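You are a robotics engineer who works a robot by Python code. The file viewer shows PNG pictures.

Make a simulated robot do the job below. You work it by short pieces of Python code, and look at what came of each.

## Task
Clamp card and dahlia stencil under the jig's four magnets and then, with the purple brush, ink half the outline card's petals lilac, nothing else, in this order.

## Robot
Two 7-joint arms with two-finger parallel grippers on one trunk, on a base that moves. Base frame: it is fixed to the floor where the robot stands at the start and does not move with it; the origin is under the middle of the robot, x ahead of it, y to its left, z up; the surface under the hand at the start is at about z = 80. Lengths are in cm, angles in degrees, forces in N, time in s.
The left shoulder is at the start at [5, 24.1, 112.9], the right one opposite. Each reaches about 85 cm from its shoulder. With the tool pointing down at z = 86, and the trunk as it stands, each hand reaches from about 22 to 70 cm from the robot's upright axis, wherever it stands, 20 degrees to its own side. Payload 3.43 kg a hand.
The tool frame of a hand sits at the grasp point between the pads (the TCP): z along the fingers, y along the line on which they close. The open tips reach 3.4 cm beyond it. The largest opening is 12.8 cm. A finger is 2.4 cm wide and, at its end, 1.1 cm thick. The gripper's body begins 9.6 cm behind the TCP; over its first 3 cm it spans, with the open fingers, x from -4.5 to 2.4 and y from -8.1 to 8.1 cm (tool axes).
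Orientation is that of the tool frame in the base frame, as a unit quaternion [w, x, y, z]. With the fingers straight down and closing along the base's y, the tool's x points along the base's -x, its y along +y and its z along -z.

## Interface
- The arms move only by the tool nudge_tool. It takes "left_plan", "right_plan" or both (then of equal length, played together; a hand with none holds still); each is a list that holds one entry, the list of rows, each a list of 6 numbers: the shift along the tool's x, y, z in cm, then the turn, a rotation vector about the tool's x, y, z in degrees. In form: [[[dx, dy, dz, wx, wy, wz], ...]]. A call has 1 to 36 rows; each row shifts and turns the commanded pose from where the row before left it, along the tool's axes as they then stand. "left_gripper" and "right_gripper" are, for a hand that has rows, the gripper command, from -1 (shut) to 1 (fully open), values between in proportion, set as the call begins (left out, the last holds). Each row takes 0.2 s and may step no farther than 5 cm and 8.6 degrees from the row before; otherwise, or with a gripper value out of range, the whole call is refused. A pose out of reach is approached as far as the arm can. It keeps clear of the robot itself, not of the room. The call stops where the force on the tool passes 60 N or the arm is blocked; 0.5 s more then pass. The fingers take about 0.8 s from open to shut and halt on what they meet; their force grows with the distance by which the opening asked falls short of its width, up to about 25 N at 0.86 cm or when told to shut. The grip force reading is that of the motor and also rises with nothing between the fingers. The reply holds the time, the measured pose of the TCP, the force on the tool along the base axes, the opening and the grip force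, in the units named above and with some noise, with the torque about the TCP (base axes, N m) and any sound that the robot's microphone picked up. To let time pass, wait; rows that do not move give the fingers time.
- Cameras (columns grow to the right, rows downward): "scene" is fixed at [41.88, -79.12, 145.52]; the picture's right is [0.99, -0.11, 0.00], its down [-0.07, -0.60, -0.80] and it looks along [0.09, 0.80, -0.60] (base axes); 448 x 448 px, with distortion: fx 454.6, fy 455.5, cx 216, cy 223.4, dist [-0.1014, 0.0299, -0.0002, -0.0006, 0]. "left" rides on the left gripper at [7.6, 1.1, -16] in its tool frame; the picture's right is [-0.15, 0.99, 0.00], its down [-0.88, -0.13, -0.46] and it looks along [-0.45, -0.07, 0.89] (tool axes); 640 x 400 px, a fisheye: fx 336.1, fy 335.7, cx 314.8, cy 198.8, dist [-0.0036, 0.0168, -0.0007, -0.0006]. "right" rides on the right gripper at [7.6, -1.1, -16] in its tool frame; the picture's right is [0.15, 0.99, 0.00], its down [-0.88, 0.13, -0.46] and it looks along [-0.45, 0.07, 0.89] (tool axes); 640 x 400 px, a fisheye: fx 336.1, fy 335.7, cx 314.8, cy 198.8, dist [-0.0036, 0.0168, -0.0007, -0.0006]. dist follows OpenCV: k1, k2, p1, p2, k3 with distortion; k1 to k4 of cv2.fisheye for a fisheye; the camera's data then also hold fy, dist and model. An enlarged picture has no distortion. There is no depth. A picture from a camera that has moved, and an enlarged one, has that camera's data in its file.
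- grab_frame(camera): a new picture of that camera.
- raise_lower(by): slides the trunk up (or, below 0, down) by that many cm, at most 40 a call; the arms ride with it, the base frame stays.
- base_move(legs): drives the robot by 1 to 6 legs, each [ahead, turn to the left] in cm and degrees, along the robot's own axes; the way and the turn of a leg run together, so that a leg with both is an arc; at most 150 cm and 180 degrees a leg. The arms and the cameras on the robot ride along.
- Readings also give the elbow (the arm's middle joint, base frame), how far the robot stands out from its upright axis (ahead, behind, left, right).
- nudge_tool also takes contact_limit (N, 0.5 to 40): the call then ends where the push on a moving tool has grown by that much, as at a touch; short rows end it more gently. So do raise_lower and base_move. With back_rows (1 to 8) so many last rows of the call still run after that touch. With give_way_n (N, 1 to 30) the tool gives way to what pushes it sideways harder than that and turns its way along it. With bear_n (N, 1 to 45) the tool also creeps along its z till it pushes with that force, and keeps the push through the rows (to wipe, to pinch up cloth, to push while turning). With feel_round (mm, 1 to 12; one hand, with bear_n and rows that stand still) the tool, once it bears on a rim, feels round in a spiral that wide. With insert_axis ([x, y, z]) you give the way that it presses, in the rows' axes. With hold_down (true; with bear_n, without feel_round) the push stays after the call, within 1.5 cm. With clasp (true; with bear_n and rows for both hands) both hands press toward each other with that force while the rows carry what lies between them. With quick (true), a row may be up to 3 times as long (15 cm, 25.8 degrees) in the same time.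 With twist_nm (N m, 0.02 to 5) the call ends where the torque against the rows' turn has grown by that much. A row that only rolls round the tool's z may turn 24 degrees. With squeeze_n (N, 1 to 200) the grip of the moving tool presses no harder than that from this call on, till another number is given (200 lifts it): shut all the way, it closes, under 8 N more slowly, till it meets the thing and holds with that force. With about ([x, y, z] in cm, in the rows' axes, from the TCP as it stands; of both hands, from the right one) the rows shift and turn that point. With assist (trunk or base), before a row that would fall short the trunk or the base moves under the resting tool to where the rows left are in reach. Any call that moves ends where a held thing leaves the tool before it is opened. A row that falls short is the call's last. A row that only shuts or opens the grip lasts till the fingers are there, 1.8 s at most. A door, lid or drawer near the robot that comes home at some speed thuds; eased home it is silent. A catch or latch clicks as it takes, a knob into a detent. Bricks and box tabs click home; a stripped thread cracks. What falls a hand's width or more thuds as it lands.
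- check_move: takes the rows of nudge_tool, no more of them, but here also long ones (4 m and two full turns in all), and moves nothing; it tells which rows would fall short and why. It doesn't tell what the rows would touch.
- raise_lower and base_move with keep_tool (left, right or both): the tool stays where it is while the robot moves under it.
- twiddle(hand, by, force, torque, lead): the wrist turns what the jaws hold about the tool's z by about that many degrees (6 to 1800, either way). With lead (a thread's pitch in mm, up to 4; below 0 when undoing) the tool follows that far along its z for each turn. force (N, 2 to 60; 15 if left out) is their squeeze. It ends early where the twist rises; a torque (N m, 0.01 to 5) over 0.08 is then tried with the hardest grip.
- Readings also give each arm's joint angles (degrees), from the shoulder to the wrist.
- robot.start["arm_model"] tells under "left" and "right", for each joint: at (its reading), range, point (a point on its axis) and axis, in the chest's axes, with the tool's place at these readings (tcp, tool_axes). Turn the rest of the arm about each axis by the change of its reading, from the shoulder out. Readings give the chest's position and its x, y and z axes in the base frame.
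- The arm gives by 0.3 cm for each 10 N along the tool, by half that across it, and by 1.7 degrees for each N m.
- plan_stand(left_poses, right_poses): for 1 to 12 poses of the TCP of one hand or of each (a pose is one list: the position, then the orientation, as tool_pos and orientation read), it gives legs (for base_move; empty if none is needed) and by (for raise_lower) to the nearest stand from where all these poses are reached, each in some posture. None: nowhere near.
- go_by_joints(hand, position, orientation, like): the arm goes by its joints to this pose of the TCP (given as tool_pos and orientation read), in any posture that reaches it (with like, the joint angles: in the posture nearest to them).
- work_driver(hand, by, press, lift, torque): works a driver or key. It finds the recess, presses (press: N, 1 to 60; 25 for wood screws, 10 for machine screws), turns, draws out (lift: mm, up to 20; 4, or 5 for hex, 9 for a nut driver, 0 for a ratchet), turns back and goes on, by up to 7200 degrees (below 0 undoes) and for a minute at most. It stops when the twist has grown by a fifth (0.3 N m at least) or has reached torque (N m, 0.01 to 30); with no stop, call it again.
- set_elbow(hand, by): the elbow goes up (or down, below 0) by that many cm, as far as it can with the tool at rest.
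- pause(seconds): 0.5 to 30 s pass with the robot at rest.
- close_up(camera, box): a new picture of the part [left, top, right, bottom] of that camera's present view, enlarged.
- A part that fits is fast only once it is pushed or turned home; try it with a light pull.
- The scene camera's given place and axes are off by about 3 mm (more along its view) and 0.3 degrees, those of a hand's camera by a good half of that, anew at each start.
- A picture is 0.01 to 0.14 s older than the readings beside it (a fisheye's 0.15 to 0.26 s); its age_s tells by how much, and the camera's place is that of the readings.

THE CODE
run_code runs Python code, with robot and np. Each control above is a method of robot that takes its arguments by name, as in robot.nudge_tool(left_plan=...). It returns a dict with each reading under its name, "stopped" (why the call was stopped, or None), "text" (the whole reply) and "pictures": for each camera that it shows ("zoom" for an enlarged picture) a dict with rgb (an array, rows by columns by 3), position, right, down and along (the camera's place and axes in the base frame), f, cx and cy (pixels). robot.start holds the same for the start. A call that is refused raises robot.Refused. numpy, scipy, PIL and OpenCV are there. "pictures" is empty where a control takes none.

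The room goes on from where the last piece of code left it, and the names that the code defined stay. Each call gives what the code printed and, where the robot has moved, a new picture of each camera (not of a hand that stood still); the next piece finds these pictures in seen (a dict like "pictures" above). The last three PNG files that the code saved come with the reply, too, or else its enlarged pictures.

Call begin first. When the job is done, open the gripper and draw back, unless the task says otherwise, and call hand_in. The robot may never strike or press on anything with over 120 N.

Request:
begin()

```text
The code runs in /workdir/runs/start0.
time_s: 0.0
left_tool_pos: [46.79, 10.48, 109.91]
left_orientation: [0.0, -0.001, 1.0, 0.0]
left_force: [-0.5, 0.5, 0.0]
left_ft_torque: [-0.01, 0.0, 0.04]
left_gripper_width: 12.81
left_finger_force: 0.1
left_joint angles: [113.6, 24.1, -85.8, 82.4, -69.8, 106.0, -118.0]
left_elbow: [31.79, 35.12, 124.58]
right_tool_pos: [38.15, -28.97, 110.52]
right_orientation: [0.0, -0.001, 1.0, 0.0]
right_force: [0.1, -0.6, 0.5]
right_ft_torque: [0.01, 0.0, -0.01]
right_gripper_width: 12.81
right_finger_force: 0.0
right_joint angles: [-14.8, 136.6, 31.7, 106.6, -44.6, 85.7, -145.7]
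right_elbow: [12.86, -44.6, 134.73]
trunk travel left (down, up): [-30.0, 10.1]
robot x, y, heading: [0.2, -0.23, -0.3]
stands out: [51.4, 28.0, 41.3, 52.1]
chest position: [0.0, 0.06, 112.86]
chest axes: [[1.0, 0.0, 0.0], [0.0, 1.0, 0.0], [0.0, 0.0, 1.0]]
at 0 s; pictures: scene, right, left
```

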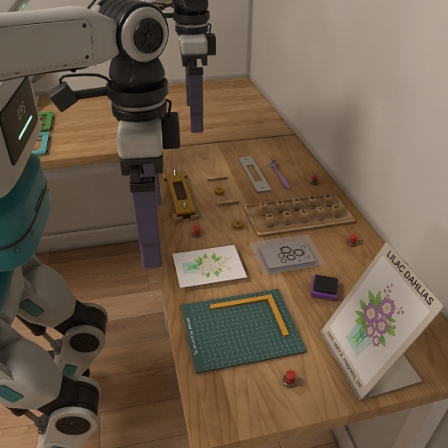

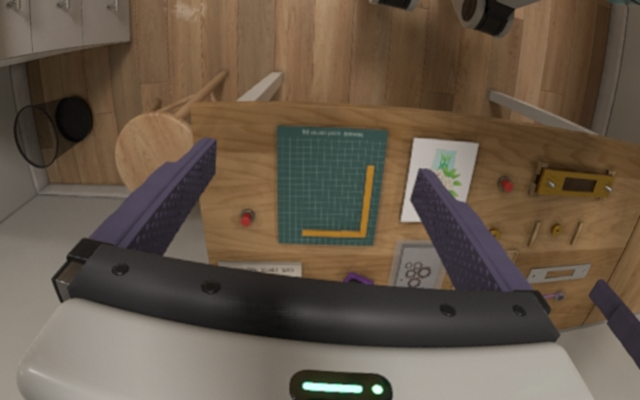

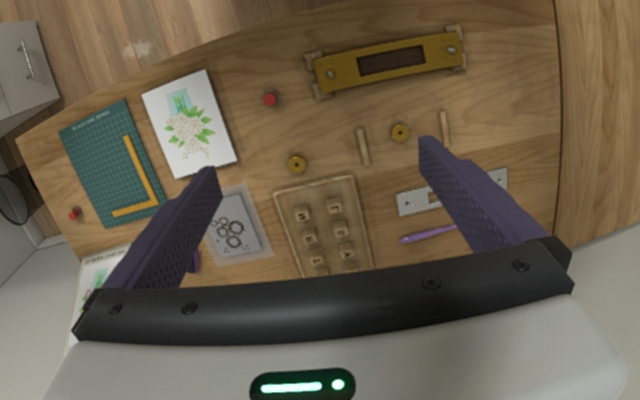

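```python
from PIL import Image
import cv2
print(robot.start.keys())
for k,v in robot.start['pictures'].items():
    print(k,{a:b for a,b in v.items() if a!='rgb'})
def save(p,name):
    Image.fromarray(np.asarray(p['rgb']).astype(np.uint8)).save(name)
for i,b in enumerate([[310,235,448,400],[160,225,330,395],[230,140,370,280]]):
    r=robot.close_up(camera='scene',box=b)
    save(r['pictures']['zoom'],f'z{i}.png')
    print({a:b for a,b in r['pictures']['zoom'].items() if a!='rgb'}, r['pictures']['zoom']['rgb'].shape)
```

```text
dict_keys(['stopped', 'text', 'time_s', 'left_tool_pos', 'left_orientation', 'left_force', 'left_ft_torque', 'left_gripper_width', 'left_finger_force', 'left_joint angles', 'left_elbow', 'right_tool_pos', 'right_orientation', 'right_force', 'right_ft_torque', 'right_gripper_width', 'right_finger_force', 'right_joint angles', 'right_elbow', 'trunk travel left (down, up)', 'robot x, y, heading', 'stands out', 'chest position', 'chest axes', 'pictures', 'arm_model'])
scene {'position': array([ 41.88, -79.12, 145.52]), 'right': array([ 0.994, -0.109,  0.   ]), 'down': array([-0.0653, -0.5954, -0.8008]), 'along': array([ 0.0873,  0.796 , -0.599 ]), 'f': 454.6, 'cx': 216.0, 'cy': 223.4, 'fy': 455.5, 'dist': array([-0.1014,  0.0299, -0.0002, -0.0006,  0.    ]), 'model': 'radial', 'age_s': 0.09}
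right {'position': array([ 30.59, -30.12, 126.56]), 'right': array([-0.1467,  0.9891,  0.0018]), 'down': array([0.8806, 0.1298, 0.4557]), 'along': array([ 0.4506,  0.0685, -0.8901]), 'f': 336.1, 'cx': 314.8, 'cy': 198.8, 'fy': 335.7, 'dist': array([-0.0036,  0.0168, -0.0007, -0.0006]), 'model': 'fisheye', 'age_s': 0.244}
left {'position': array([ 39.18,  11.61, 126.13]), 'right': array([ 0.1447,  0.9895, -0.    ]), 'down': array([ 0.8809, -0.1288,  0.4555]), 'along': array([ 0.4507, -0.0659, -0.8903]), 'f': 336.1, 'cx': 314.8, 'cy': 198.8, 'fy': 335.7, 'dist': array([-0.0036,  0.0168, -0.0007, -0.0006]), 'model': 'fisheye', 'age_s': 0.241}
{'position': array([ 41.88, -79.12, 145.52]), 'right': array([ 0.994, -0.109,  0.   ]), 'down': array([-0.0653, -0.5954, -0.8008]), 'along': array([ 0.0873,  0.796 , -0.599 ]), 'f': 1184.1, 'cx': -191.1, 'cy': -30.4, 'age_s': 0.09} (448, 448, 3)
{'position': array([ 41.88, -79.12, 145.52]), 'right': array([ 0.994, -0.109,  0.   ]), 'down': array([-0.0653, -0.5954, -0.8008]), 'along': array([ 0.0873,  0.796 , -0.599 ]), 'f': 1175.1, 'cx': 146.9, 'cy': -4.2, 'age_s': 0.09} (448, 448, 3)
{'position': array([ 41.88, -79.12, 145.52]), 'right': array([ 0.994, -0.109,  0.   ]), 'down': array([-0.0653, -0.5954, -0.8008]), 'along': array([ 0.0873,  0.796 , -0.599 ]), 'f': 1430.4, 'cx': -44.2, 'cy': 266.6, 'age_s': 0.09} (448, 448, 3)
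at 0 s; pictures: z0.png, z1.png, z2.png
```

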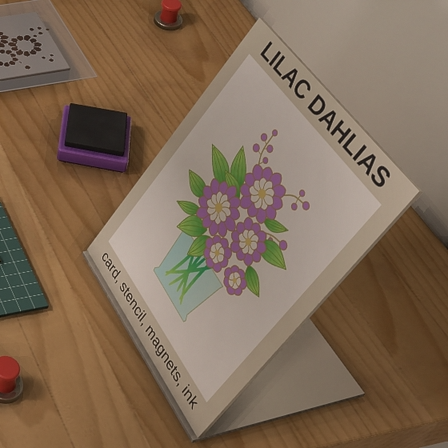

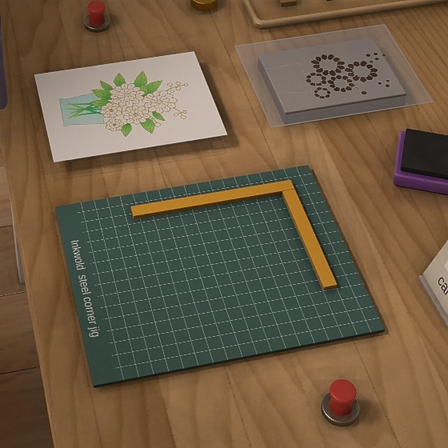

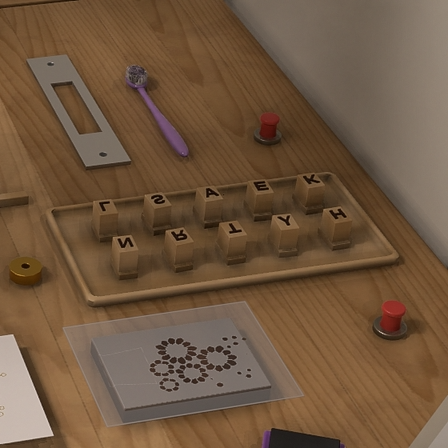

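```python
def zoom(cam,b,name,scale=2):
    r=robot.close_up(camera=cam,box=b)
    p=r['pictures']['zoom']
    im=Image.fromarray(np.asarray(p['rgb']).astype(np.uint8))
    if scale!=1: im=im.resize((im.width*scale,im.height*scale),Image.LANCZOS)
    im.save(name)
    return p
pc=zoom('scene',[168,222,252,306],'z0.png')
ps=zoom('scene',[245,215,329,299],'z1.png')
pb=zoom('scene',[250,140,325,215],'z2.png')
```

```text
at 0 s; pictures: z0.png, z1.png, z2.png
```

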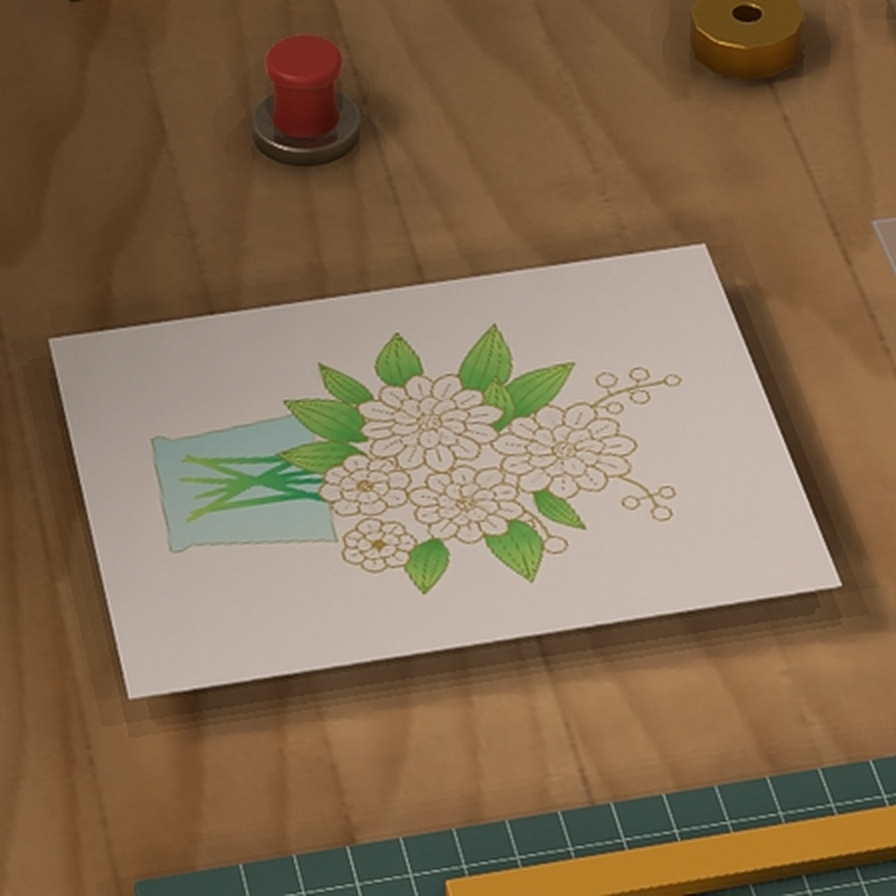

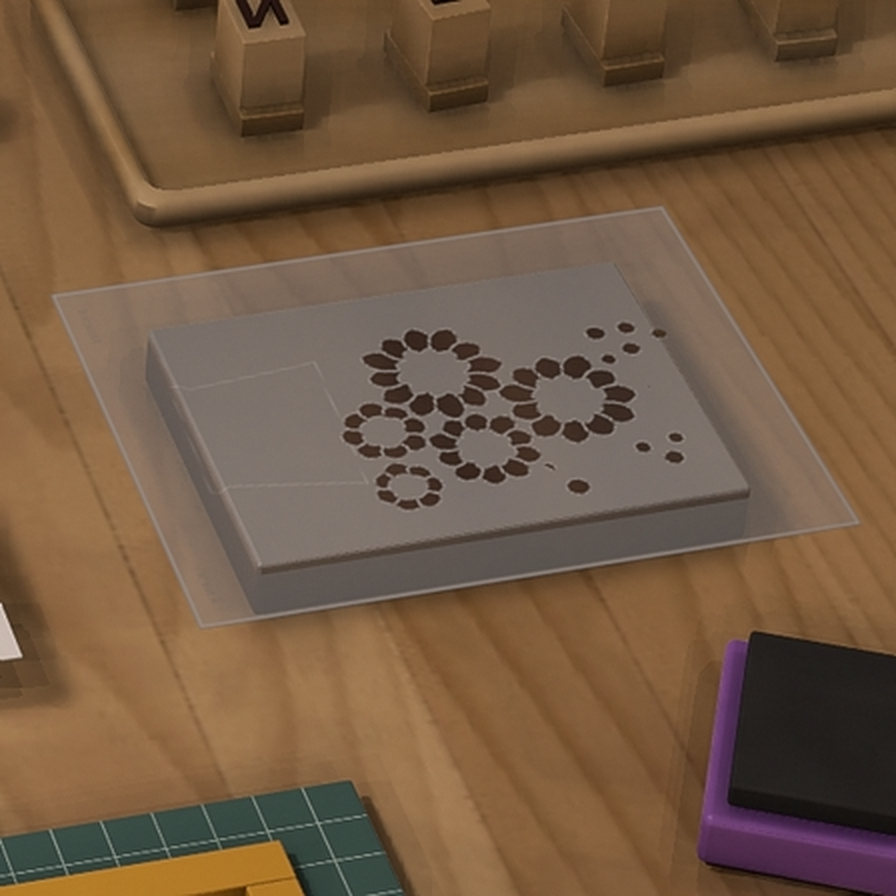

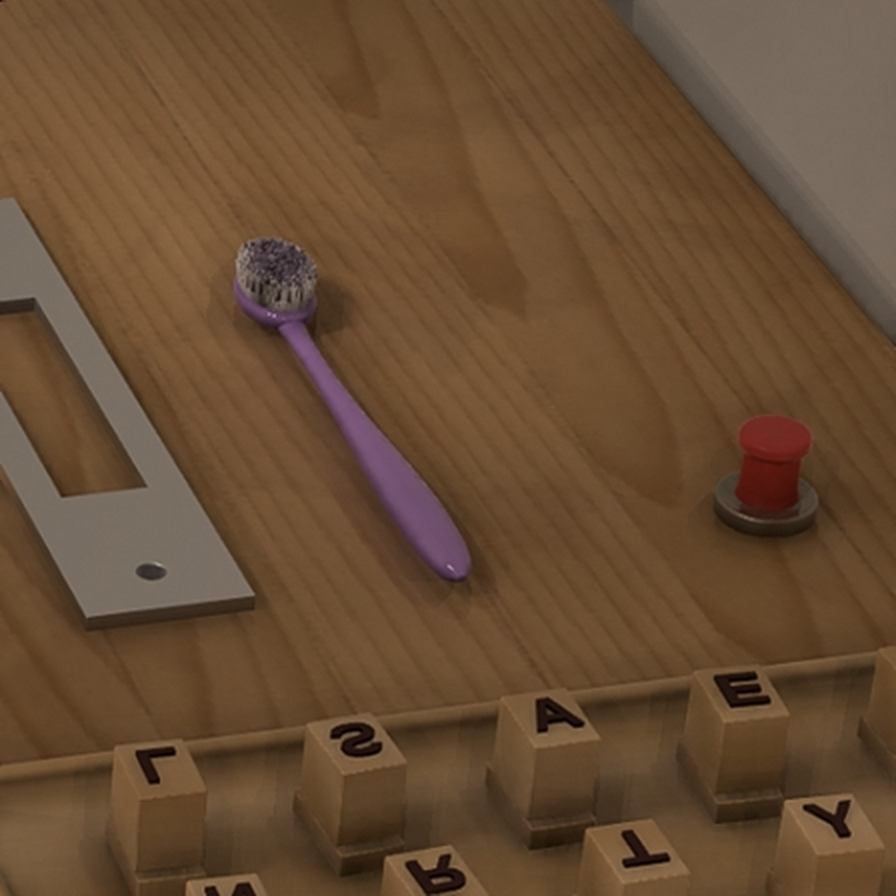

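```python
from scipy.spatial.transform import Rotation as Rot
np.set_printoptions(precision=2,suppress=True,linewidth=160)
def camR(p):
    M=np.array([p['right'],p['down'],p['along']],float).T
    U,S,Vt=np.linalg.svd(M); return U@Vt
def ray(p,uv):
    uv=np.asarray(uv,float).reshape(-1,1,2)
    K=np.array([[p['f'],0,p['cx']],[0,p.get('fy',p['f']),p['cy']],[0,0,1]])
    m=p.get('model')
    if m=='fisheye': n=cv2.fisheye.undistortPoints(uv,K,np.array(p['dist'],float))
    elif m=='radial': n=cv2.undistortPoints(uv,K,np.array(p['dist'],float))
    else: n=cv2.undistortPoints(uv,K,None)
    n=n.reshape(-1,2); d=np.c_[n,np.ones(len(n))]@camR(p).T
    return d/np.linalg.norm(d,axis=1,keepdims=True)
def onz(p,uv,z):
    d=ray(p,uv); o=np.array(p['position'],float)
    t=(z-o[2])/d[:,2]; return o+d*t[:,None]
def proj(p,X):
    X=np.asarray(X,float).reshape(-1,3)
    c=(X-np.array(p['position']))@camR(p)
    K=np.array([[p['f'],0,p['cx']],[0,p.get('fy',p['f']),p['cy']],[0,0,1]])
    m=p.get('model')
    if m=='fisheye':
        r=np.hypot(c[:,0],c[:,1]); th=np.arctan2(r,c[:,2]); k=p['dist']
        td=th*(1+k[0]*th**2+k[1]*th**4+k[2]*th**6+k[3]*th**8)
        s=td/np.maximum(r,1e-9)
        return np.c_[K[0,0]*c[:,0]*s+K[0,2],K[1,1]*c[:,1]*s+K[1,2]]
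    D=np.array(p['dist'],float) if m=='radial' else None
    uv,_=cv2.projectPoints(c.reshape(-1,1,3),np.zeros(3),np.zeros(3),K,D)
    return uv.reshape(-1,2)
def tri(obs):
    A=np.zeros((3,3));b=np.zeros(3)
    for p,uv in obs:
        d=ray(p,uv)[0];P=np.eye(3)-np.outer(d,d);A+=P;b+=P@np.array(p['position'])
    X=np.linalg.solve(A,b)
    res=[float(np.linalg.norm(np.cross(X-np.array(p['position']),ray(p,uv)[0]))) for p,uv in obs]
    return X,np.round(res,3)
def ortho(p,x0,x1,y0,y1,z,s=30):
    # top view: picture up = +x, picture left = +y
    xs=np.arange(x1,x0,-1/s); ys=np.arange(y1,y0,-1/s)
    XX,YY=np.meshgrid(xs,ys,indexing='ij')
    uv=proj(p,np.c_[XX.ravel(),YY.ravel(),np.full(XX.size,z)]).astype(np.float32)
    return cv2.remap(np.asarray(p['rgb']).astype(np.uint8),uv[:,0].reshape(XX.shape),uv[:,1].reshape(XX.shape),cv2.INTER_CUBIC)
S0=robot.start['pictures']['scene'];L0=robot.start['pictures']['left'];R0=robot.start['pictures']['right']
def h(uv,s=2): return (np.array(uv,float)+0.5)/s-0.5
cs=[[49,339],[706,243],[842,585],[129,698]]
cl=[[142,95],[175,179],[237,162],[206,69]]
for z in (80,81.5):
    C=onz(pc,h(cs),z);print(C,np.linalg.norm(C-np.roll(C,1,0),axis=1))
print(tri([(pc,h(cs[0])),(L0,cl[3])]),tri([(pc,h(cs[1])),(L0,cl[2])]),tri([(pc,h(cs[2])),(L0,cl[1])]),tri([(pc,h(cs[3])),(L0,cl[0])]))
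ss=[[53,296],[663,208],[858,522],[201,627]]
C=onz(ps,h(ss),81.5);print(C,np.linalg.norm(C-np.roll(C,1,0),axis=1))
print('riser top',onz(ps,h([[150,334],[614,264],[749,490],[260,568]]),81.5))
print('riser bottom',onz(ps,h([[749,535],[257,612]]),80))
print('mag',onz(S0,[[196,233],[315,182],[353,243],[290,383]],80.3))
print('brush',onz(pb,h([[275,300],[457,570]]),80.7))
print('mat',onz(S0,[[181,304],[277,287],[306,351],[195,372]],80.3))
print('fence',onz(S0,[[210,307],[271,296],[288,335]],80.6))
print('pad',onz(S0,[[326,284]],82))
im=ortho(S0,25,95,-55,45,80,10);Image.fromarray(im).save('o.png')
```

```text
[[ 40.64  -2.14  80.  ]
 [ 54.66  -0.53  80.  ]
 [ 55.83 -11.23  80.  ]
 [ 41.81 -12.82  80.  ]] [10.74 14.12 10.77 14.11]
[[ 40.66  -3.91  81.5 ]
 [ 54.37  -2.33  81.5 ]
 [ 55.51 -12.79  81.5 ]
 [ 41.81 -14.34  81.5 ]] [10.5  13.8  10.52 13.78]
(array([40.48, -3.44, 81.09]), array([0.18, 0.18])) (array([54.38, -2.02, 81.23]), array([0.04, 0.04])) (array([ 55.46, -12.59,  81.27]), array([0.09, 0.09])) (array([ 41.69, -14.04,  81.2 ]), array([0.12, 0.12]))
[[ 57.94  -2.03  81.5 ]
 [ 71.56  -0.5   81.5 ]
 [ 72.69 -10.8   81.5 ]
 [ 59.09 -12.37  81.5 ]] [10.4  13.7  10.37 13.69]
riser top [[ 59.75  -3.49  81.5 ]
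 [ 70.    -2.27  81.5 ]
 [ 70.8   -9.63  81.5 ]
 [ 60.57 -10.83  81.5 ]]
riser bottom [[ 71.09  -9.34  80.  ]
 [ 60.69 -10.5   80.  ]]
mag [[ 46.35   4.36  80.3 ]
 [ 80.46  23.41  80.3 ]
 [ 81.71  -3.28  80.3 ]
 [ 58.74 -37.35  80.3 ]]
brush [[70.8  33.31 80.7 ]
 [72.31 20.76 80.7 ]]
mat [[ 41.78 -17.64  80.3 ]
 [ 61.33 -15.13  80.3 ]
 [ 63.04 -31.33  80.3 ]
 [ 43.35 -33.43  80.3 ]]
fence [[ 47.28 -19.3   80.6 ]
 [ 59.53 -17.75  80.6 ]
 [ 60.62 -27.69  80.6 ]]
pad [[ 70.75 -17.11  82.  ]]
at 0 s; pictures: o.png
```

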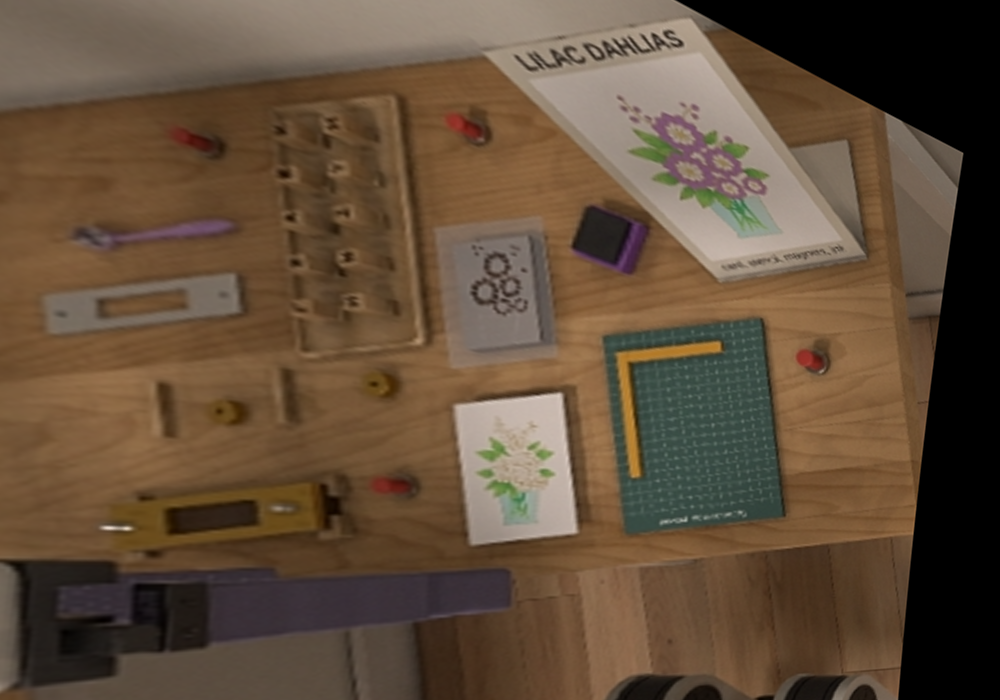

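```python
ST={'r':robot.start}
def upd(r):
    if 'left_tool_pos' in r: ST['r']=r
    return r
def q2R(q): return Rot.from_quat([q[1],q[2],q[3],q[0]]).as_matrix()
def R2q(R):
    q=Rot.from_matrix(R).as_quat(); return [float(q[3]),float(q[0]),float(q[1]),float(q[2])]
def pose(hand):
    r=ST['r']; return np.array(r[hand+'_tool_pos'],float),q2R(r[hand+'_orientation'])
RD=np.array([[-1.,0,0],[0,1,0],[0,0,-1]])
def Rz(a): return Rot.from_euler('z',a,degrees=True).as_matrix()
def Ry(a): return Rot.from_euler('y',a,degrees=True).as_matrix()
def Rx(a): return Rot.from_euler('x',a,degrees=True).as_matrix()
def down(yaw=0,tilt=0,roll=0):
    # tilt>0: fingers point forward (away from the camera side)
    return Rz(yaw)@Rx(roll)@Ry(-tilt)@RD
def rows_between(p0,R0_,p1,R1,step=2.5,astep=6,n=None,smooth=True):
    rv=Rot.from_matrix(R0_.T@R1).as_rotvec(); ang=np.degrees(np.linalg.norm(rv)); d=np.linalg.norm(p1-p0)
    if n is None:
        k=max(d/step,ang/astep)
        n=max(1,int(np.ceil(k)))
        if smooth and n>=3: n+=2
    w=np.ones(n)
    if smooth and n>=5: w[0]=w[-1]=0.33; w[1]=w[-2]=0.67
    s=np.r_[0,np.cumsum(w)/w.sum()]
    rows=[]
    for i in range(n):
        Ri=R0_@Rot.from_rotvec(rv*s[i]).as_matrix(); ds=s[i+1]-s[i]
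        rows.append([float(v) for v in np.r_[Ri.T@((p1-p0)*ds),np.degrees(rv*ds)]])
    return rows
def brief(r,hand):
    p,R=np.array(r[hand+'_tool_pos']),q2R(r[hand+'_orientation'])
    print(f"t={r['time_s']} {hand} p={p} z={R[:,2].round(3).tolist()} y={R[:,1].round(3).tolist()} F={r[hand+'_force']} w={r[hand+'_gripper_width']} gf={r[hand+'_finger_force']} stop={r['stopped']}")
    for l in r['text'].split('\n'):
        if any(k in l.lower() for k in ('sound','heard','thud','click','short','microphone')): print('   !',l)
def play(hand,rows,grip=None,quiet=False,**kw):
    r=None
    for i in range(0,len(rows),36):
        a={hand+'_plan':[rows[i:i+36]]}
        if grip is not None: a[hand+'_gripper']=float(grip)
        r=upd(robot.nudge_tool(**a,**kw))
        if r['stopped']: break
    if not quiet: brief(r,hand)
    return r
def goto(hand,p=None,R=None,grip=None,step=2.5,astep=6,n=None,quiet=False,**kw):
    p0,R0_=pose(hand)
    p=p0 if p is None else np.array(p,float); R=R0_ if R is None else R
    return play(hand,rows_between(p0,R0_,p,R,step,astep,n),grip,quiet,**kw)
def rel(hand,d,**kw):
    p0,R0_=pose(hand); return goto(hand,p0+np.array(d,float),R0_,**kw)
def check(hand,p,R):
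    p0,R0_=pose(hand)
    rows=rows_between(p0,R0_,np.array(p,float),R,step=5,astep=8,smooth=False)
    r=robot.check_move(**{hand+'_plan':[rows]}); print(r['text']); return r
def w2g(w): return float(np.clip(w/12.8*2-1,-1,1))
def still(hand,n=5,grip=None,**kw): return play(hand,[[0]*6]*n,grip,**kw)
def grab(cam):
    return robot.grab_frame(camera=cam)['pictures'][cam]
print(robot.start['arm_model']['right'])
check('right',[48,-14,98],down(0,-10))
```

```text
{'at': [-14.84, 136.6, 31.72, 106.57, -44.55, 85.71, -145.69], 'range': [[-66.0, 170.0], [-23.0, 147.0], [-147.0, 147.0], [2.0, 144.0], [-164.0, 164.0], [-115.0, 115.0], [-172.0, 172.0]], 'point': [[5.0, -17.68, 0.0], [5.0, -24.12, 0.0], [6.73, -30.5, 6.53], [12.6, -44.65, 22.04], [21.38, -40.35, 22.74], [38.19, -28.89, 21.22], [38.19, -28.89, 15.72]], 'axis': [[0.0, -1.0, 0.0], [-0.9667, 0.0, 0.2561], [0.1861, -0.687, 0.7024], [-0.3585, 0.6181, 0.6996], [0.8237, 0.5621, -0.0744], [-0.5636, 0.826, -0.0001], [0.0003, 0.0001, -1.0]], 'slides': [False, False, False, False, False, False, False], 'tcp': [38.19, -28.88, -2.38], 'tool_axes': [[-1.0, 0.0001, -0.0003], [0.0001, 1.0, 0.0001], [0.0003, 0.0001, -1.0]]}
right hand would fall short: row 5 (row 5: joint 1, 2 at its end (1 is at the shoulder); short by 4.2 cm and 2.0 degrees; another posture of the arm reaches the last pose; with assist the robot looks for a place from which the rows are in reach)
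at 0 s; pictures: scene
```

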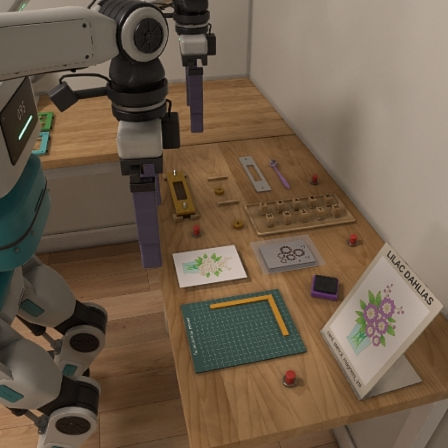

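```python
from scipy.optimize import least_squares
AM=robot.start['arm_model']
print(AM['left'])
def chest():
    r=ST['r']; return np.array(r['chest position'],float),np.array(r['chest axes'],float).T
def fk(hand,q,ch=None,pts=False):
    m=AM[hand]; R=np.eye(3); t=np.zeros(3); P=[]
    for i in range(7):
        a=np.array(m['axis'][i]); a=a/np.linalg.norm(a); p=np.array(m['point'][i])
        P.append(R@p+t)
        Ri=Rot.from_rotvec(a*np.radians(q[i]-m['at'][i])).as_matrix()
        t=R@(p-Ri@p)+t; R=R@Ri
    c,C=ch if ch is not None else chest()
    p=C@(R@np.array(m['tcp'])+t)+c; Rt=C@R@np.array(m['tool_axes']).T
    if pts: return p,Rt,[C@x+c for x in P]
    return p,Rt
def ik(hand,p,R,q0,ch=None,wm=0.3):
    lo,hi=np.array(AM[hand]['range']).T; mid=(lo+hi)/2; half=(hi-lo)/2
    def f(q):
        pp,RR=fk(hand,q,ch)
        return np.r_[pp-p,Rot.from_matrix(R.T@RR).as_rotvec()*30,wm*((q-mid)/half)**3]
    s=least_squares(f,np.clip(q0,lo+1,hi-1),bounds=(lo,hi),max_nfev=100)
    e=np.linalg.norm(f(s.x)[:6]); return s.x,e,float(np.min(np.minimum(s.x-lo,hi-s.x)))
def iks(hand,p,R,n=12,ch=None,show=True):
    lo,hi=np.array(AM[hand]['range']).T; out=[]; rng=np.random.default_rng(0)
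    for k in range(n):
        q0=np.array(ST['r'][hand+'_joint angles']) if k==0 else rng.uniform(lo,hi)
        q,e,m=ik(hand,np.array(p,float),R,q0,ch)
        if e<0.3 and not any(np.abs(q-o[0]).max()<10 for o in out): out.append((q,e,m))
    if show:
        for q,e,m in out: print(q.round(0),'err',round(e,2),'margin',round(m),'elbow',fk(hand,q,ch,True)[2][3].round(0))
    return out
print(fk('right',ST['r']['right_joint angles']))
for p,R in [([48,-14,98],down(0,-10)),([48,-8,84.5],down(6.5)),([65,-6,84.5],down(6.5)),([52,-25,84],down(6.5))]:
    print(p); iks('right',p,R)
```

```text
{'at': [113.57, 24.14, -85.84, 82.4, -69.85, 105.98, -117.98], 'range': [[-66.0, 170.0], [-23.0, 147.0], [-147.0, 147.0], [2.0, 144.0], [-164.0, 164.0], [-115.0, 115.0], [-172.0, 172.0]], 'point': [[5.0, 17.67, 0.0], [5.0, 24.11, 0.0], [12.78, 27.92, 3.39], [31.62, 34.97, 11.77], [37.53, 27.88, 15.08], [46.76, 10.58, 20.71], [46.76, 10.58, 15.21]], 'axis': [[0.0, -1.0, 0.0], [-0.3998, 0.0, 0.9166], [-0.8364, -0.4089, -0.3649], [0.426, -0.0662, -0.9023], [-0.4525, 0.8481, -0.2758], [0.8823, 0.4707, 0.0002], [-0.0004, 0.0004, 1.0]], 'slides': [False, False, False, False, False, False, False], 'tcp': [46.77, 10.57, -2.89], 'tool_axes': [[-1.0, -0.0017, -0.0004], [-0.0017, 1.0, -0.0004], [0.0004, -0.0004, -1.0]]}
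(array([ 38.19, -28.84, 110.48]), array([[-1., -0.,  0.],
       [-0.,  1., -0.],
       [-0., -0., -1.]]))
[48, -14, 98]
[ 110.   27. -104.   81.  -64.   94. -128.] err 0.0 margin 21 elbow [ 32. -36. 122.]
[ 108.   27. -102.   81.  114.  -95.   53.] err 0.0 margin 20 elbow [ 32. -37. 121.]
[48, -8, 84.5]
[  92.   23. -101.   89.  -88.   79. -120.] err 0.0 margin 36 elbow [ 34. -34. 114.]
[ 89.  23. -98.  89.  90. -82.  60.] err 0.0 margin 33 elbow [ 34. -34. 112.]
[65, -6, 84.5]
[52, -25, 84]
[ -66.  147.   42.   87.  -64.   59. -149.] err 0.23 margin 0 elbow [ 30. -40. 122.]
[  89.   43.  -98.   86.  -90.   81. -143.] err 0.0 margin 29 elbow [ 29. -44. 112.]
[ 86.  43. -94.  86.  88. -83.  36.] err 0.0 margin 32 elbow [ 29. -44. 111.]
[-66. 147.  42.  87. 116. -59.  31.] err 0.23 margin 0 elbow [ 30. -40. 122.]
at 0 s; pictures: none, as the robot has not moved
```

```python
tp=[46,-24,108];tR=down(0,0)
o=iks('right',tp,tR)
r=upd(robot.go_by_joints(hand='right',position=tp,orientation=R2q(tR),like=[110,35,-90,90,-65,105,-135]))
print(r['text'])
```

```text
[ -42.  140.   57.   92.  -56.   90. -138.] err 0.01 margin 7 elbow [ 23. -43. 130.]
[ 124.   44. -104.   92.  -65.  100. -133.] err 0.0 margin 15 elbow [ 25. -44. 126.]
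[ 124.   44. -103.   92.  114. -100.   47.] err 0.0 margin 15 elbow [ 25. -44. 126.]
[-43. 140.  57.  92. 124. -90.  42.] err 0.01 margin 7 elbow [ 23. -43. 130.]
time_s: 4.8
left_tool_pos: [46.78, 10.46, 109.9]
left_orientation: [0.0, -0.001, 1.0, 0.0]
left_force: [0.3, -0.7, 0.0]
left_ft_torque: [0.03, -0.01, 0.02]
left_gripper_width: 12.81
left_finger_force: 0.2
left_joint angles: [113.5, 24.2, -85.8, 82.5, -69.9, 105.9, -117.9]
left_elbow: [31.56, 35.4, 124.59]
right_tool_pos: [46.09, -23.96, 107.97]
right_orientation: [-0.002, 0.002, 1.0, 0.002]
right_force: [-0.6, 0.2, 0.3]
right_ft_torque: [-0.03, 0.0, -0.03]
right_gripper_width: 12.81
right_finger_force: 0.0
right_joint angles: [115.5, 45.3, -91.5, 92.5, -70.6, 105.6, -130.1]
right_elbow: [26.04, -44.75, 122.9]
trunk travel left (down, up): [-30.0, 10.1]
robot x, y, heading: [0.2, -0.23, -0.3]
stands out: [51.4, 28.0, 41.3, 51.1]
chest position: [0.04, -0.04, 112.89]
chest axes: [[1.0, 0.0, 0.0001], [0.0, 1.0, 0.0001], [-0.0001, -0.0001, 1.0]]
at 5 s; pictures: scene, right
```

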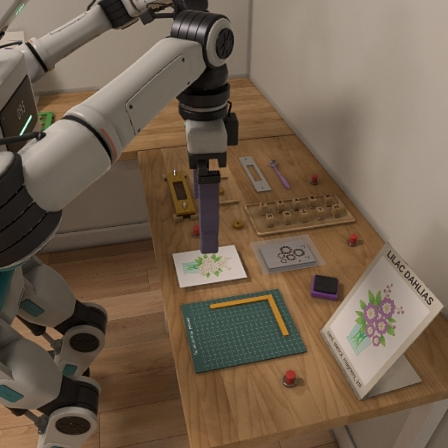

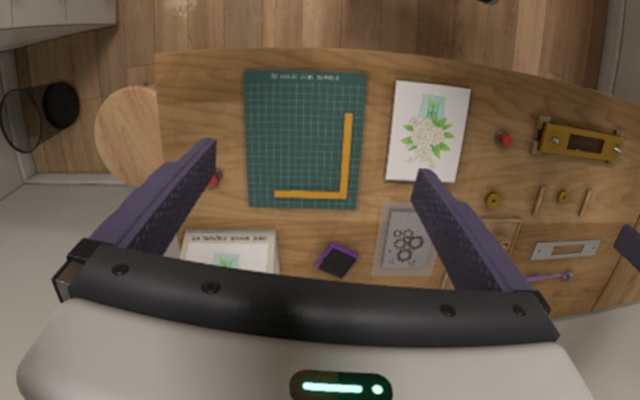

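```python
r=upd(robot.base_move(legs=[[13,0]],keep_tool='both',contact_limit=10))
print(r['text'])
```

```text
time_s: 8.2
left_tool_pos: [46.44, 10.53, 109.96]
left_orientation: [0.0, -0.002, 1.0, 0.0]
left_force: [-1.0, 0.0, -0.5]
left_ft_torque: [0.03, 0.02, 0.0]
left_gripper_width: 12.81
left_finger_force: 0.1
left_joint angles: [117.7, 32.7, -80.7, 110.8, -58.8, 103.1, -96.2]
left_elbow: [41.51, 38.96, 125.54]
right_tool_pos: [45.9, -23.97, 107.99]
right_orientation: [-0.002, 0.001, 1.0, 0.002]
right_force: [-0.3, -0.5, 0.3]
right_ft_torque: [0.0, 0.0, -0.04]
right_gripper_width: 12.81
right_finger_force: 0.1
right_joint angles: [120.7, 58.8, -86.4, 120.5, -59.9, 106.6, -113.1]
right_elbow: [32.99, -49.7, 122.31]
trunk travel left (down, up): [-30.0, 10.1]
robot x, y, heading: [12.69, 0.43, 0.2]
stands out: [38.3, 28.0, 45.3, 55.7]
chest position: [12.83, -0.05, 112.79]
chest axes: [[1.0, 0.0008, -0.0002], [-0.0008, 1.0, 0.0], [0.0002, 0.0, 1.0]]
at 8 s; pictures: scene
```

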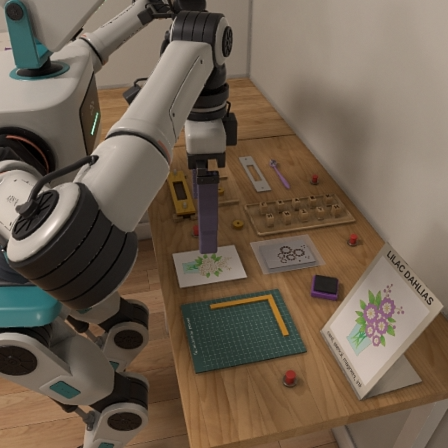

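```python
goto('left',[52,27,108],down(0))
goto('right',[50,-9,93],down(6.5))
V=[]
def view(cam,box=None,name=None,scale=1,tag=None):
    if box is None: p=dict(grab(cam))
    else: p=dict(robot.close_up(camera=cam,box=[int(b) for b in box])['pictures']['zoom'])
    p['cam']=cam
    if cam!='scene': p['tool']=pose(cam)
    if name:
        im=Image.fromarray(np.asarray(p['rgb']).astype(np.uint8))
        if scale!=1: im=im.resize((int(im.width*scale),int(im.height*scale)),Image.LANCZOS)
        im.save(name)
    return p
f=view('right')
uv=proj(f,[[40.5,-3.4,81.2],[54.4,-2,81.2],[55.5,-12.6,81.2],[41.7,-14,81.2]]);print(uv)
z=view('right',[200,0,440,240],'a.png',2)
print({k:v for k,v in z.items() if k!='rgb'},z['rgb'].shape)
```

```text
t=10.5 left p=[ 52.17  27.05 107.93] z=[0.0, 0.0, -1.0] y=[-0.002, 1.0, 0.0] F=[0.5, -0.2, -0.1] w=12.81 gf=0.0 stop=None
t=13.1 right p=[49.79 -8.92 93.  ] z=[0.0, -0.004, -1.0] y=[-0.108, 0.994, -0.004] F=[-0.5, 0.6, -0.4] w=12.81 gf=0.0 stop=None
[[410.58  44.32]
 [375.49 195.5 ]
 [261.06 179.46]
 [279.92  22.51]]
{'position': array([ 42.44, -10.84, 108.92]), 'right': array([-0.25,  0.97, -0.  ]), 'down': array([0.86, 0.23, 0.45]), 'along': array([ 0.44,  0.11, -0.89]), 'f': 750.4, 'cx': 304.6, 'cy': 537.8, 'age_s': 0.23, 'cam': 'right', 'tool': (array([49.79, -8.92, 93.  ]), array([[-0.99, -0.11,  0.  ],
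       [-0.11,  0.99, -0.  ],
       [ 0.  , -0.  , -1.  ]]))} (640, 640, 3)
at 13 s; pictures: scene, right, left, a.png
```

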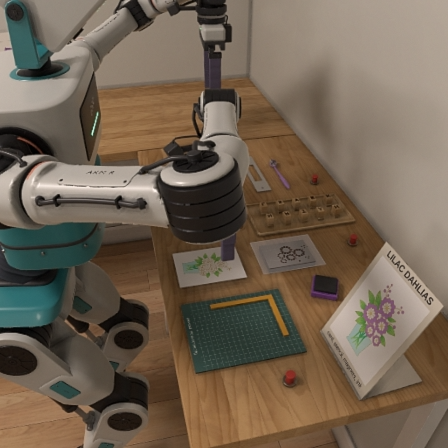

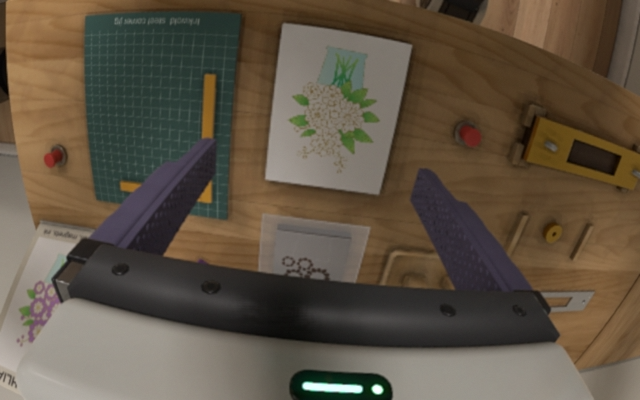

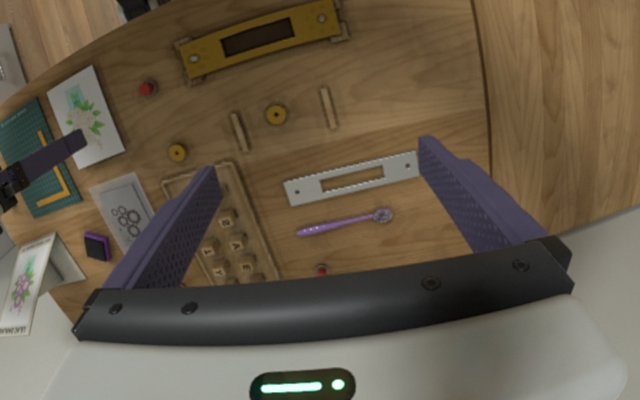

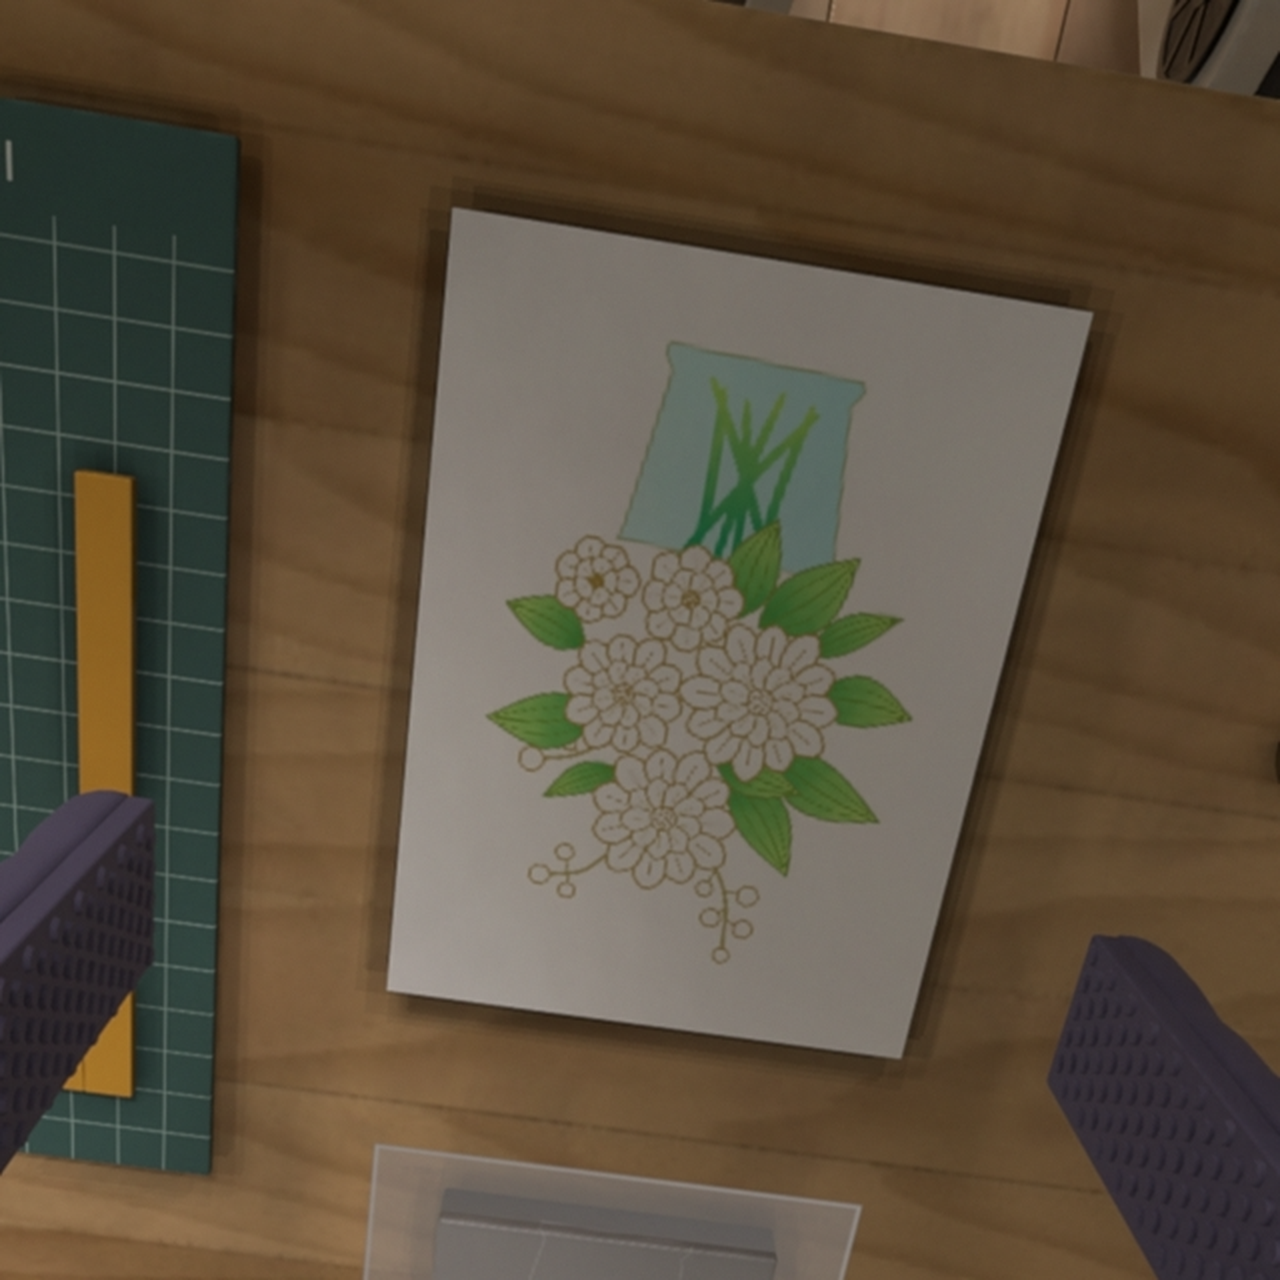

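```python
def boxfor(cam,X,m=8):
    f=grab(cam); uv=proj(f,X); H,W=f['rgb'].shape[:2]
    lo=uv.min(0)-m; hi=uv.max(0)+m; c=(lo+hi)/2; s=min(max(hi-lo),H)
    c=np.clip(c,s/2,[W-s/2,H-s/2])
    return [c[0]-s/2,c[1]-s/2,c[0]+s/2,c[1]+s/2]
def look(cam,X,name=None,m=8,scale=1):
    return view(cam,boxfor(cam,X,m),name,scale)
CARD=np.array([[40.5,-3.4,81.2],[54.4,-2,81.2],[55.5,-12.6,81.2],[41.7,-14,81.2]])
STEN=np.array([[57.9,-1.7,81.2],[71.7,-0.1,81.2],[72.8,-10.5,81.2],[59.1,-12.1,81.2]])
MAT=np.array([[41.78,-17.64,80.3],[61.33,-15.13,80.3],[63.04,-31.33,80.3],[43.35,-33.43,80.3]])
VC=[look('right',CARD)]
for p,R in [([50,-9,93],down(-35)),([50,-10,93],down(50)),([50,-16,93],down(90)),([49,-8,88],down(6.5)),([44,-8,92],down(6.5,20)),([52,-8,102],down(6.5,0))]:
    goto('right',p,R,astep=7); still('right',2,quiet=True)
    print(ST['r']['right_joint angles'])
    VC.append(look('right',CARD))
def sheet(ps,name,cols=4,sz=400):
    ims=[cv2.resize(np.asarray(p['rgb'] if isinstance(p,dict) else p).astype(np.uint8),(sz,sz),interpolation=cv2.INTER_AREA) for p in ps]
    while len(ims)%cols: ims.append(np.zeros_like(ims[0]))
    Image.fromarray(np.vstack([np.hstack(ims[i:i+cols]) for i in range(0,len(ims),cols)])).save(name)
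sheet(VC,'a.png')
```

```text
t=15.0 right p=[50.25 -9.18 93.07] z=[0.004, 0.007, -1.0] y=[0.571, 0.821, 0.008] F=[-0.4, -0.6, 0.0] w=12.81 gf=0.0 stop=None
[104.6, 31.6, -98.8, 116.1, -79.4, 83.3, -62.3]
t=18.9 right p=[49.91 -9.95 92.92] z=[-0.006, -0.005, -1.0] y=[-0.764, 0.645, 0.002] F=[-0.2, -0.1, -0.2] w=12.81 gf=0.0 stop=None
[100.5, 33.0, -94.7, 116.7, -81.5, 87.3, -146.6]
t=20.9 right p=[ 50.03 -13.24  92.95] z=[0.007, 0.0, -1.0] y=[-0.953, 0.302, -0.007] F=[0.0, 0.6, 0.5] w=12.81 gf=0.1 stop=None
   ! right hand out of reach, approached as far as the arm can: row 5 (row 5: joint 7 at its end (1 is at the shoulder); short by 0.6 cm and 4.0 degrees)
[95.2, 39.9, -87.3, 119.7, -83.8, 93.3, -172.4]
t=24.1 right p=[48.91 -8.04 88.1 ] z=[-0.006, -0.004, -1.0] y=[-0.116, 0.993, -0.004] F=[-0.3, -0.2, 0.0] w=12.81 gf=0.1 stop=None
[90.1, 29.9, -91.4, 117.4, -90.4, 88.9, -99.4]
t=25.8 right p=[44.11 -8.02 91.87] z=[0.337, 0.046, -0.94] y=[-0.113, 0.994, 0.009] F=[-0.3, 0.8, 0.5] w=12.81 gf=0.0 stop=None
[96.3, 29.4, -90.3, 141.5, -103.5, 92.4, -74.4]
t=28.4 right p=[ 52.01  -8.21 102.24] z=[0.004, 0.002, -1.0] y=[-0.11, 0.994, 0.002] F=[0.3, -0.5, 0.0] w=12.81 gf=0.0 stop=None
[102.5, 27.7, -79.3, 106.1, -74.8, 102.3, -105.1]
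at 29 s; pictures: scene, right, a.png
```

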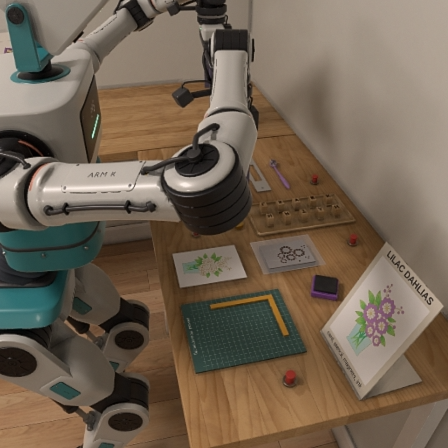

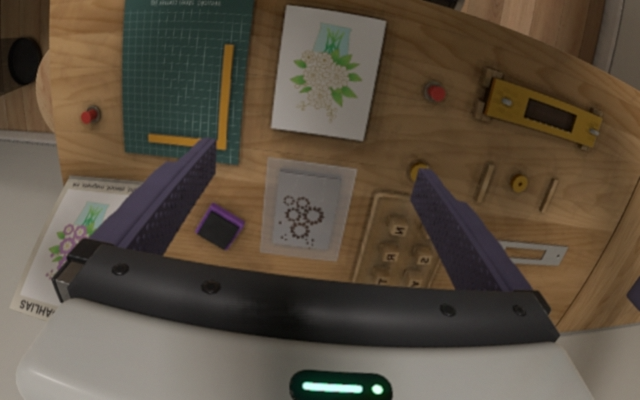

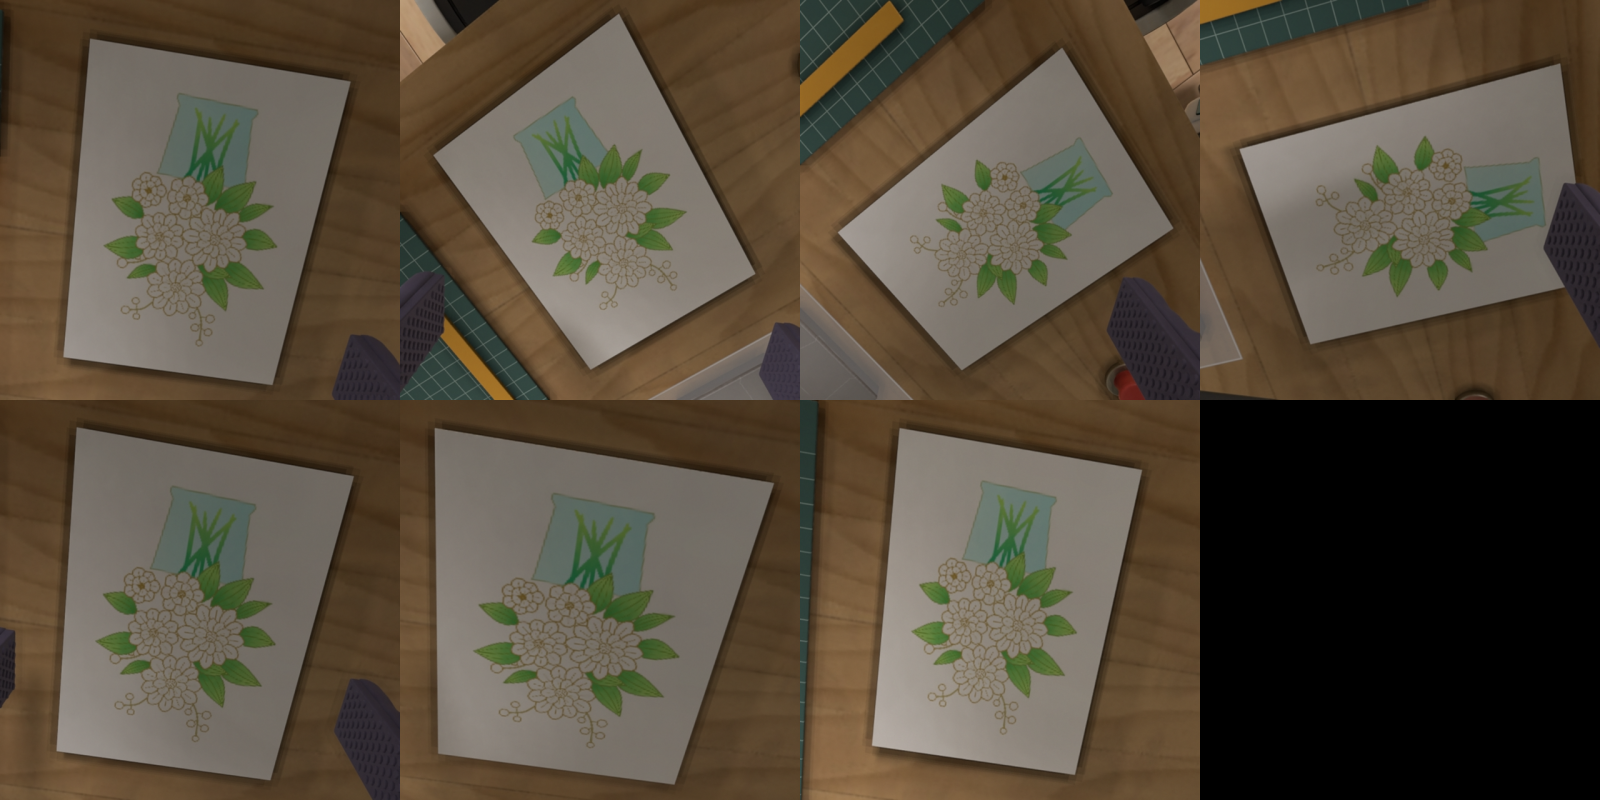

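```python
from scipy.ndimage import map_coordinates, gaussian_filter
def fitline(pts,it=6):
    pts=np.array(pts); k=np.ones(len(pts),bool)
    best=None; rng=np.random.default_rng(0)
    for _ in range(100):
        i,j=rng.choice(len(pts),2,replace=False); d=pts[j]-pts[i]; n=np.array([-d[1],d[0]])/np.linalg.norm(d)
        kk=np.abs((pts-pts[i])@n)<0.8
        if best is None or kk.sum()>best.sum(): best=kk
    k=best
    for _ in range(it):
        c=pts[k].mean(0); n=np.linalg.svd(pts[k]-c)[2][1]; e=(pts-c)@n; k=np.abs(e)<max(0.5,2.5*e[k].std())
    return np.r_[n,-n@c],k.mean()
def quadfit(p,uv,ch=lambda I:I[...,2],w=14,mode='edge',lim=(0.06,0.94)):
    I=gaussian_filter(ch(np.asarray(p['rgb']).astype(float)),0.8); uv=np.array(uv,float); c=uv.mean(0); L=[];Q=[]
    for i in range(len(uv)):
        a,b=uv[i],uv[(i+1)%len(uv)]; d=(b-a)/np.linalg.norm(b-a); n=np.array([-d[1],d[0]])
        if n@(a-c)<0: n=-n
        pts=[]; s=np.arange(-w,w+.01,0.25)
        for t in np.linspace(*lim,60):
            P=a+(b-a)*t+s[:,None]*n
            v=map_coordinates(I,[P[:,1],P[:,0]],order=3,prefilter=False,mode='nearest')
            g=-np.gradient(v) if mode=='edge' else -np.gradient(np.gradient(gaussian_filter(v,3)))
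            j=np.argmax(g[2:-2])+2; den=g[j-1]-2*g[j]+g[j+1]; o=0.5*(g[j-1]-g[j+1])/den if den!=0 else 0
            pts.append(P[j]+n*0.25*np.clip(o,-1,1))
        l,q=fitline(pts); L.append(l);Q.append(round(q,2))
    C=[]
    for i in range(len(uv)):
        x=np.cross(L[i-1],L[i]); C.append(x[:2]/x[2])
    return np.array(C),Q
UC=[]
for p in VC:
    C,Q=quadfit(p,proj(p,CARD),w=25); C,Q=quadfit(p,C,w=4); UC.append(C); print(Q)
def corr(p,x):
    q=dict(p); R=camR(p); q['position']=np.array(p['position'])+R@x[:3]
    R=R@Rot.from_rotvec(np.radians(x[3:6])).as_matrix(); q['right'],q['down'],q['along']=R.T; return q
def rect(c,yaw,L,W):
    return np.array(c)+np.array([[-L/2,W/2,0],[L/2,W/2,0],[L/2,-W/2,0],[-L/2,-W/2,0]])@Rz(yaw).T
def f(x):
    X=rect(x[6:9],x[9],x[10],x[11]); e=[]
    for p,C in zip(VC,UC):
        q=corr(p,x); dist=np.linalg.norm(X-q['position'],axis=1)[:,None]
        e.append(((proj(q,X)-C)/p['f']*dist).ravel()/0.04)
    return np.r_[np.concatenate(e),x[:3]/0.2,x[3:6]/0.2]
s=least_squares(f,np.r_[np.zeros(6),48,-8,81.2,6,14,10.6]);print(s.x.round(3).tolist()); print((s.fun[:-6]*0.04).reshape(-1,8))
print(np.sqrt(np.diag(np.linalg.inv(s.jac.T@s.jac))))
```

```text
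[np.float64(1.0), np.float64(1.0), np.float64(1.0), np.float64(1.0)]
[np.float64(1.0), np.float64(1.0), np.float64(1.0), np.float64(1.0)]
[np.float64(1.0), np.float64(1.0), np.float64(1.0), np.float64(1.0)]
[np.float64(0.98), np.float64(1.0), np.float64(1.0), np.float64(0.58)]
[np.float64(1.0), np.float64(1.0), np.float64(1.0), np.float64(1.0)]
[np.float64(1.0), np.float64(1.0), np.float64(1.0), np.float64(1.0)]
[np.float64(1.0), np.float64(1.0), np.float64(1.0), np.float64(1.0)]
[-0.18, -0.044, -0.275, 0.444, -0.141, 0.275, 47.555, -8.195, 81.411, 6.037, 13.861, 10.632]
[[-0.09 -0.19 -0.11 -0.08 -0.18 -0.1  -0.18 -0.23]
 [ 0.05  0.17  0.01  0.08  0.04  0.08  0.09  0.12]
 [-0.04  0.05 -0.01  0.08 -0.02  0.07 -0.05  0.07]
 [-0.05  0.02  0.    0.03  0.01  0.04 -0.05  0.05]
 [ 0.04 -0.02  0.04  0.01  0.01 -0.    0.05 -0.03]
 [ 0.07 -0.01  0.08  0.    0.06  0.01  0.09  0.  ]
 [ 0.02 -0.03  0.02 -0.05  0.03 -0.07  0.05 -0.04]]
[0.06 0.05 0.11 0.08 0.12 0.14 0.02 0.02 0.06 0.17 0.05 0.04]
at 29 s; pictures: none, as the robot has not moved
```

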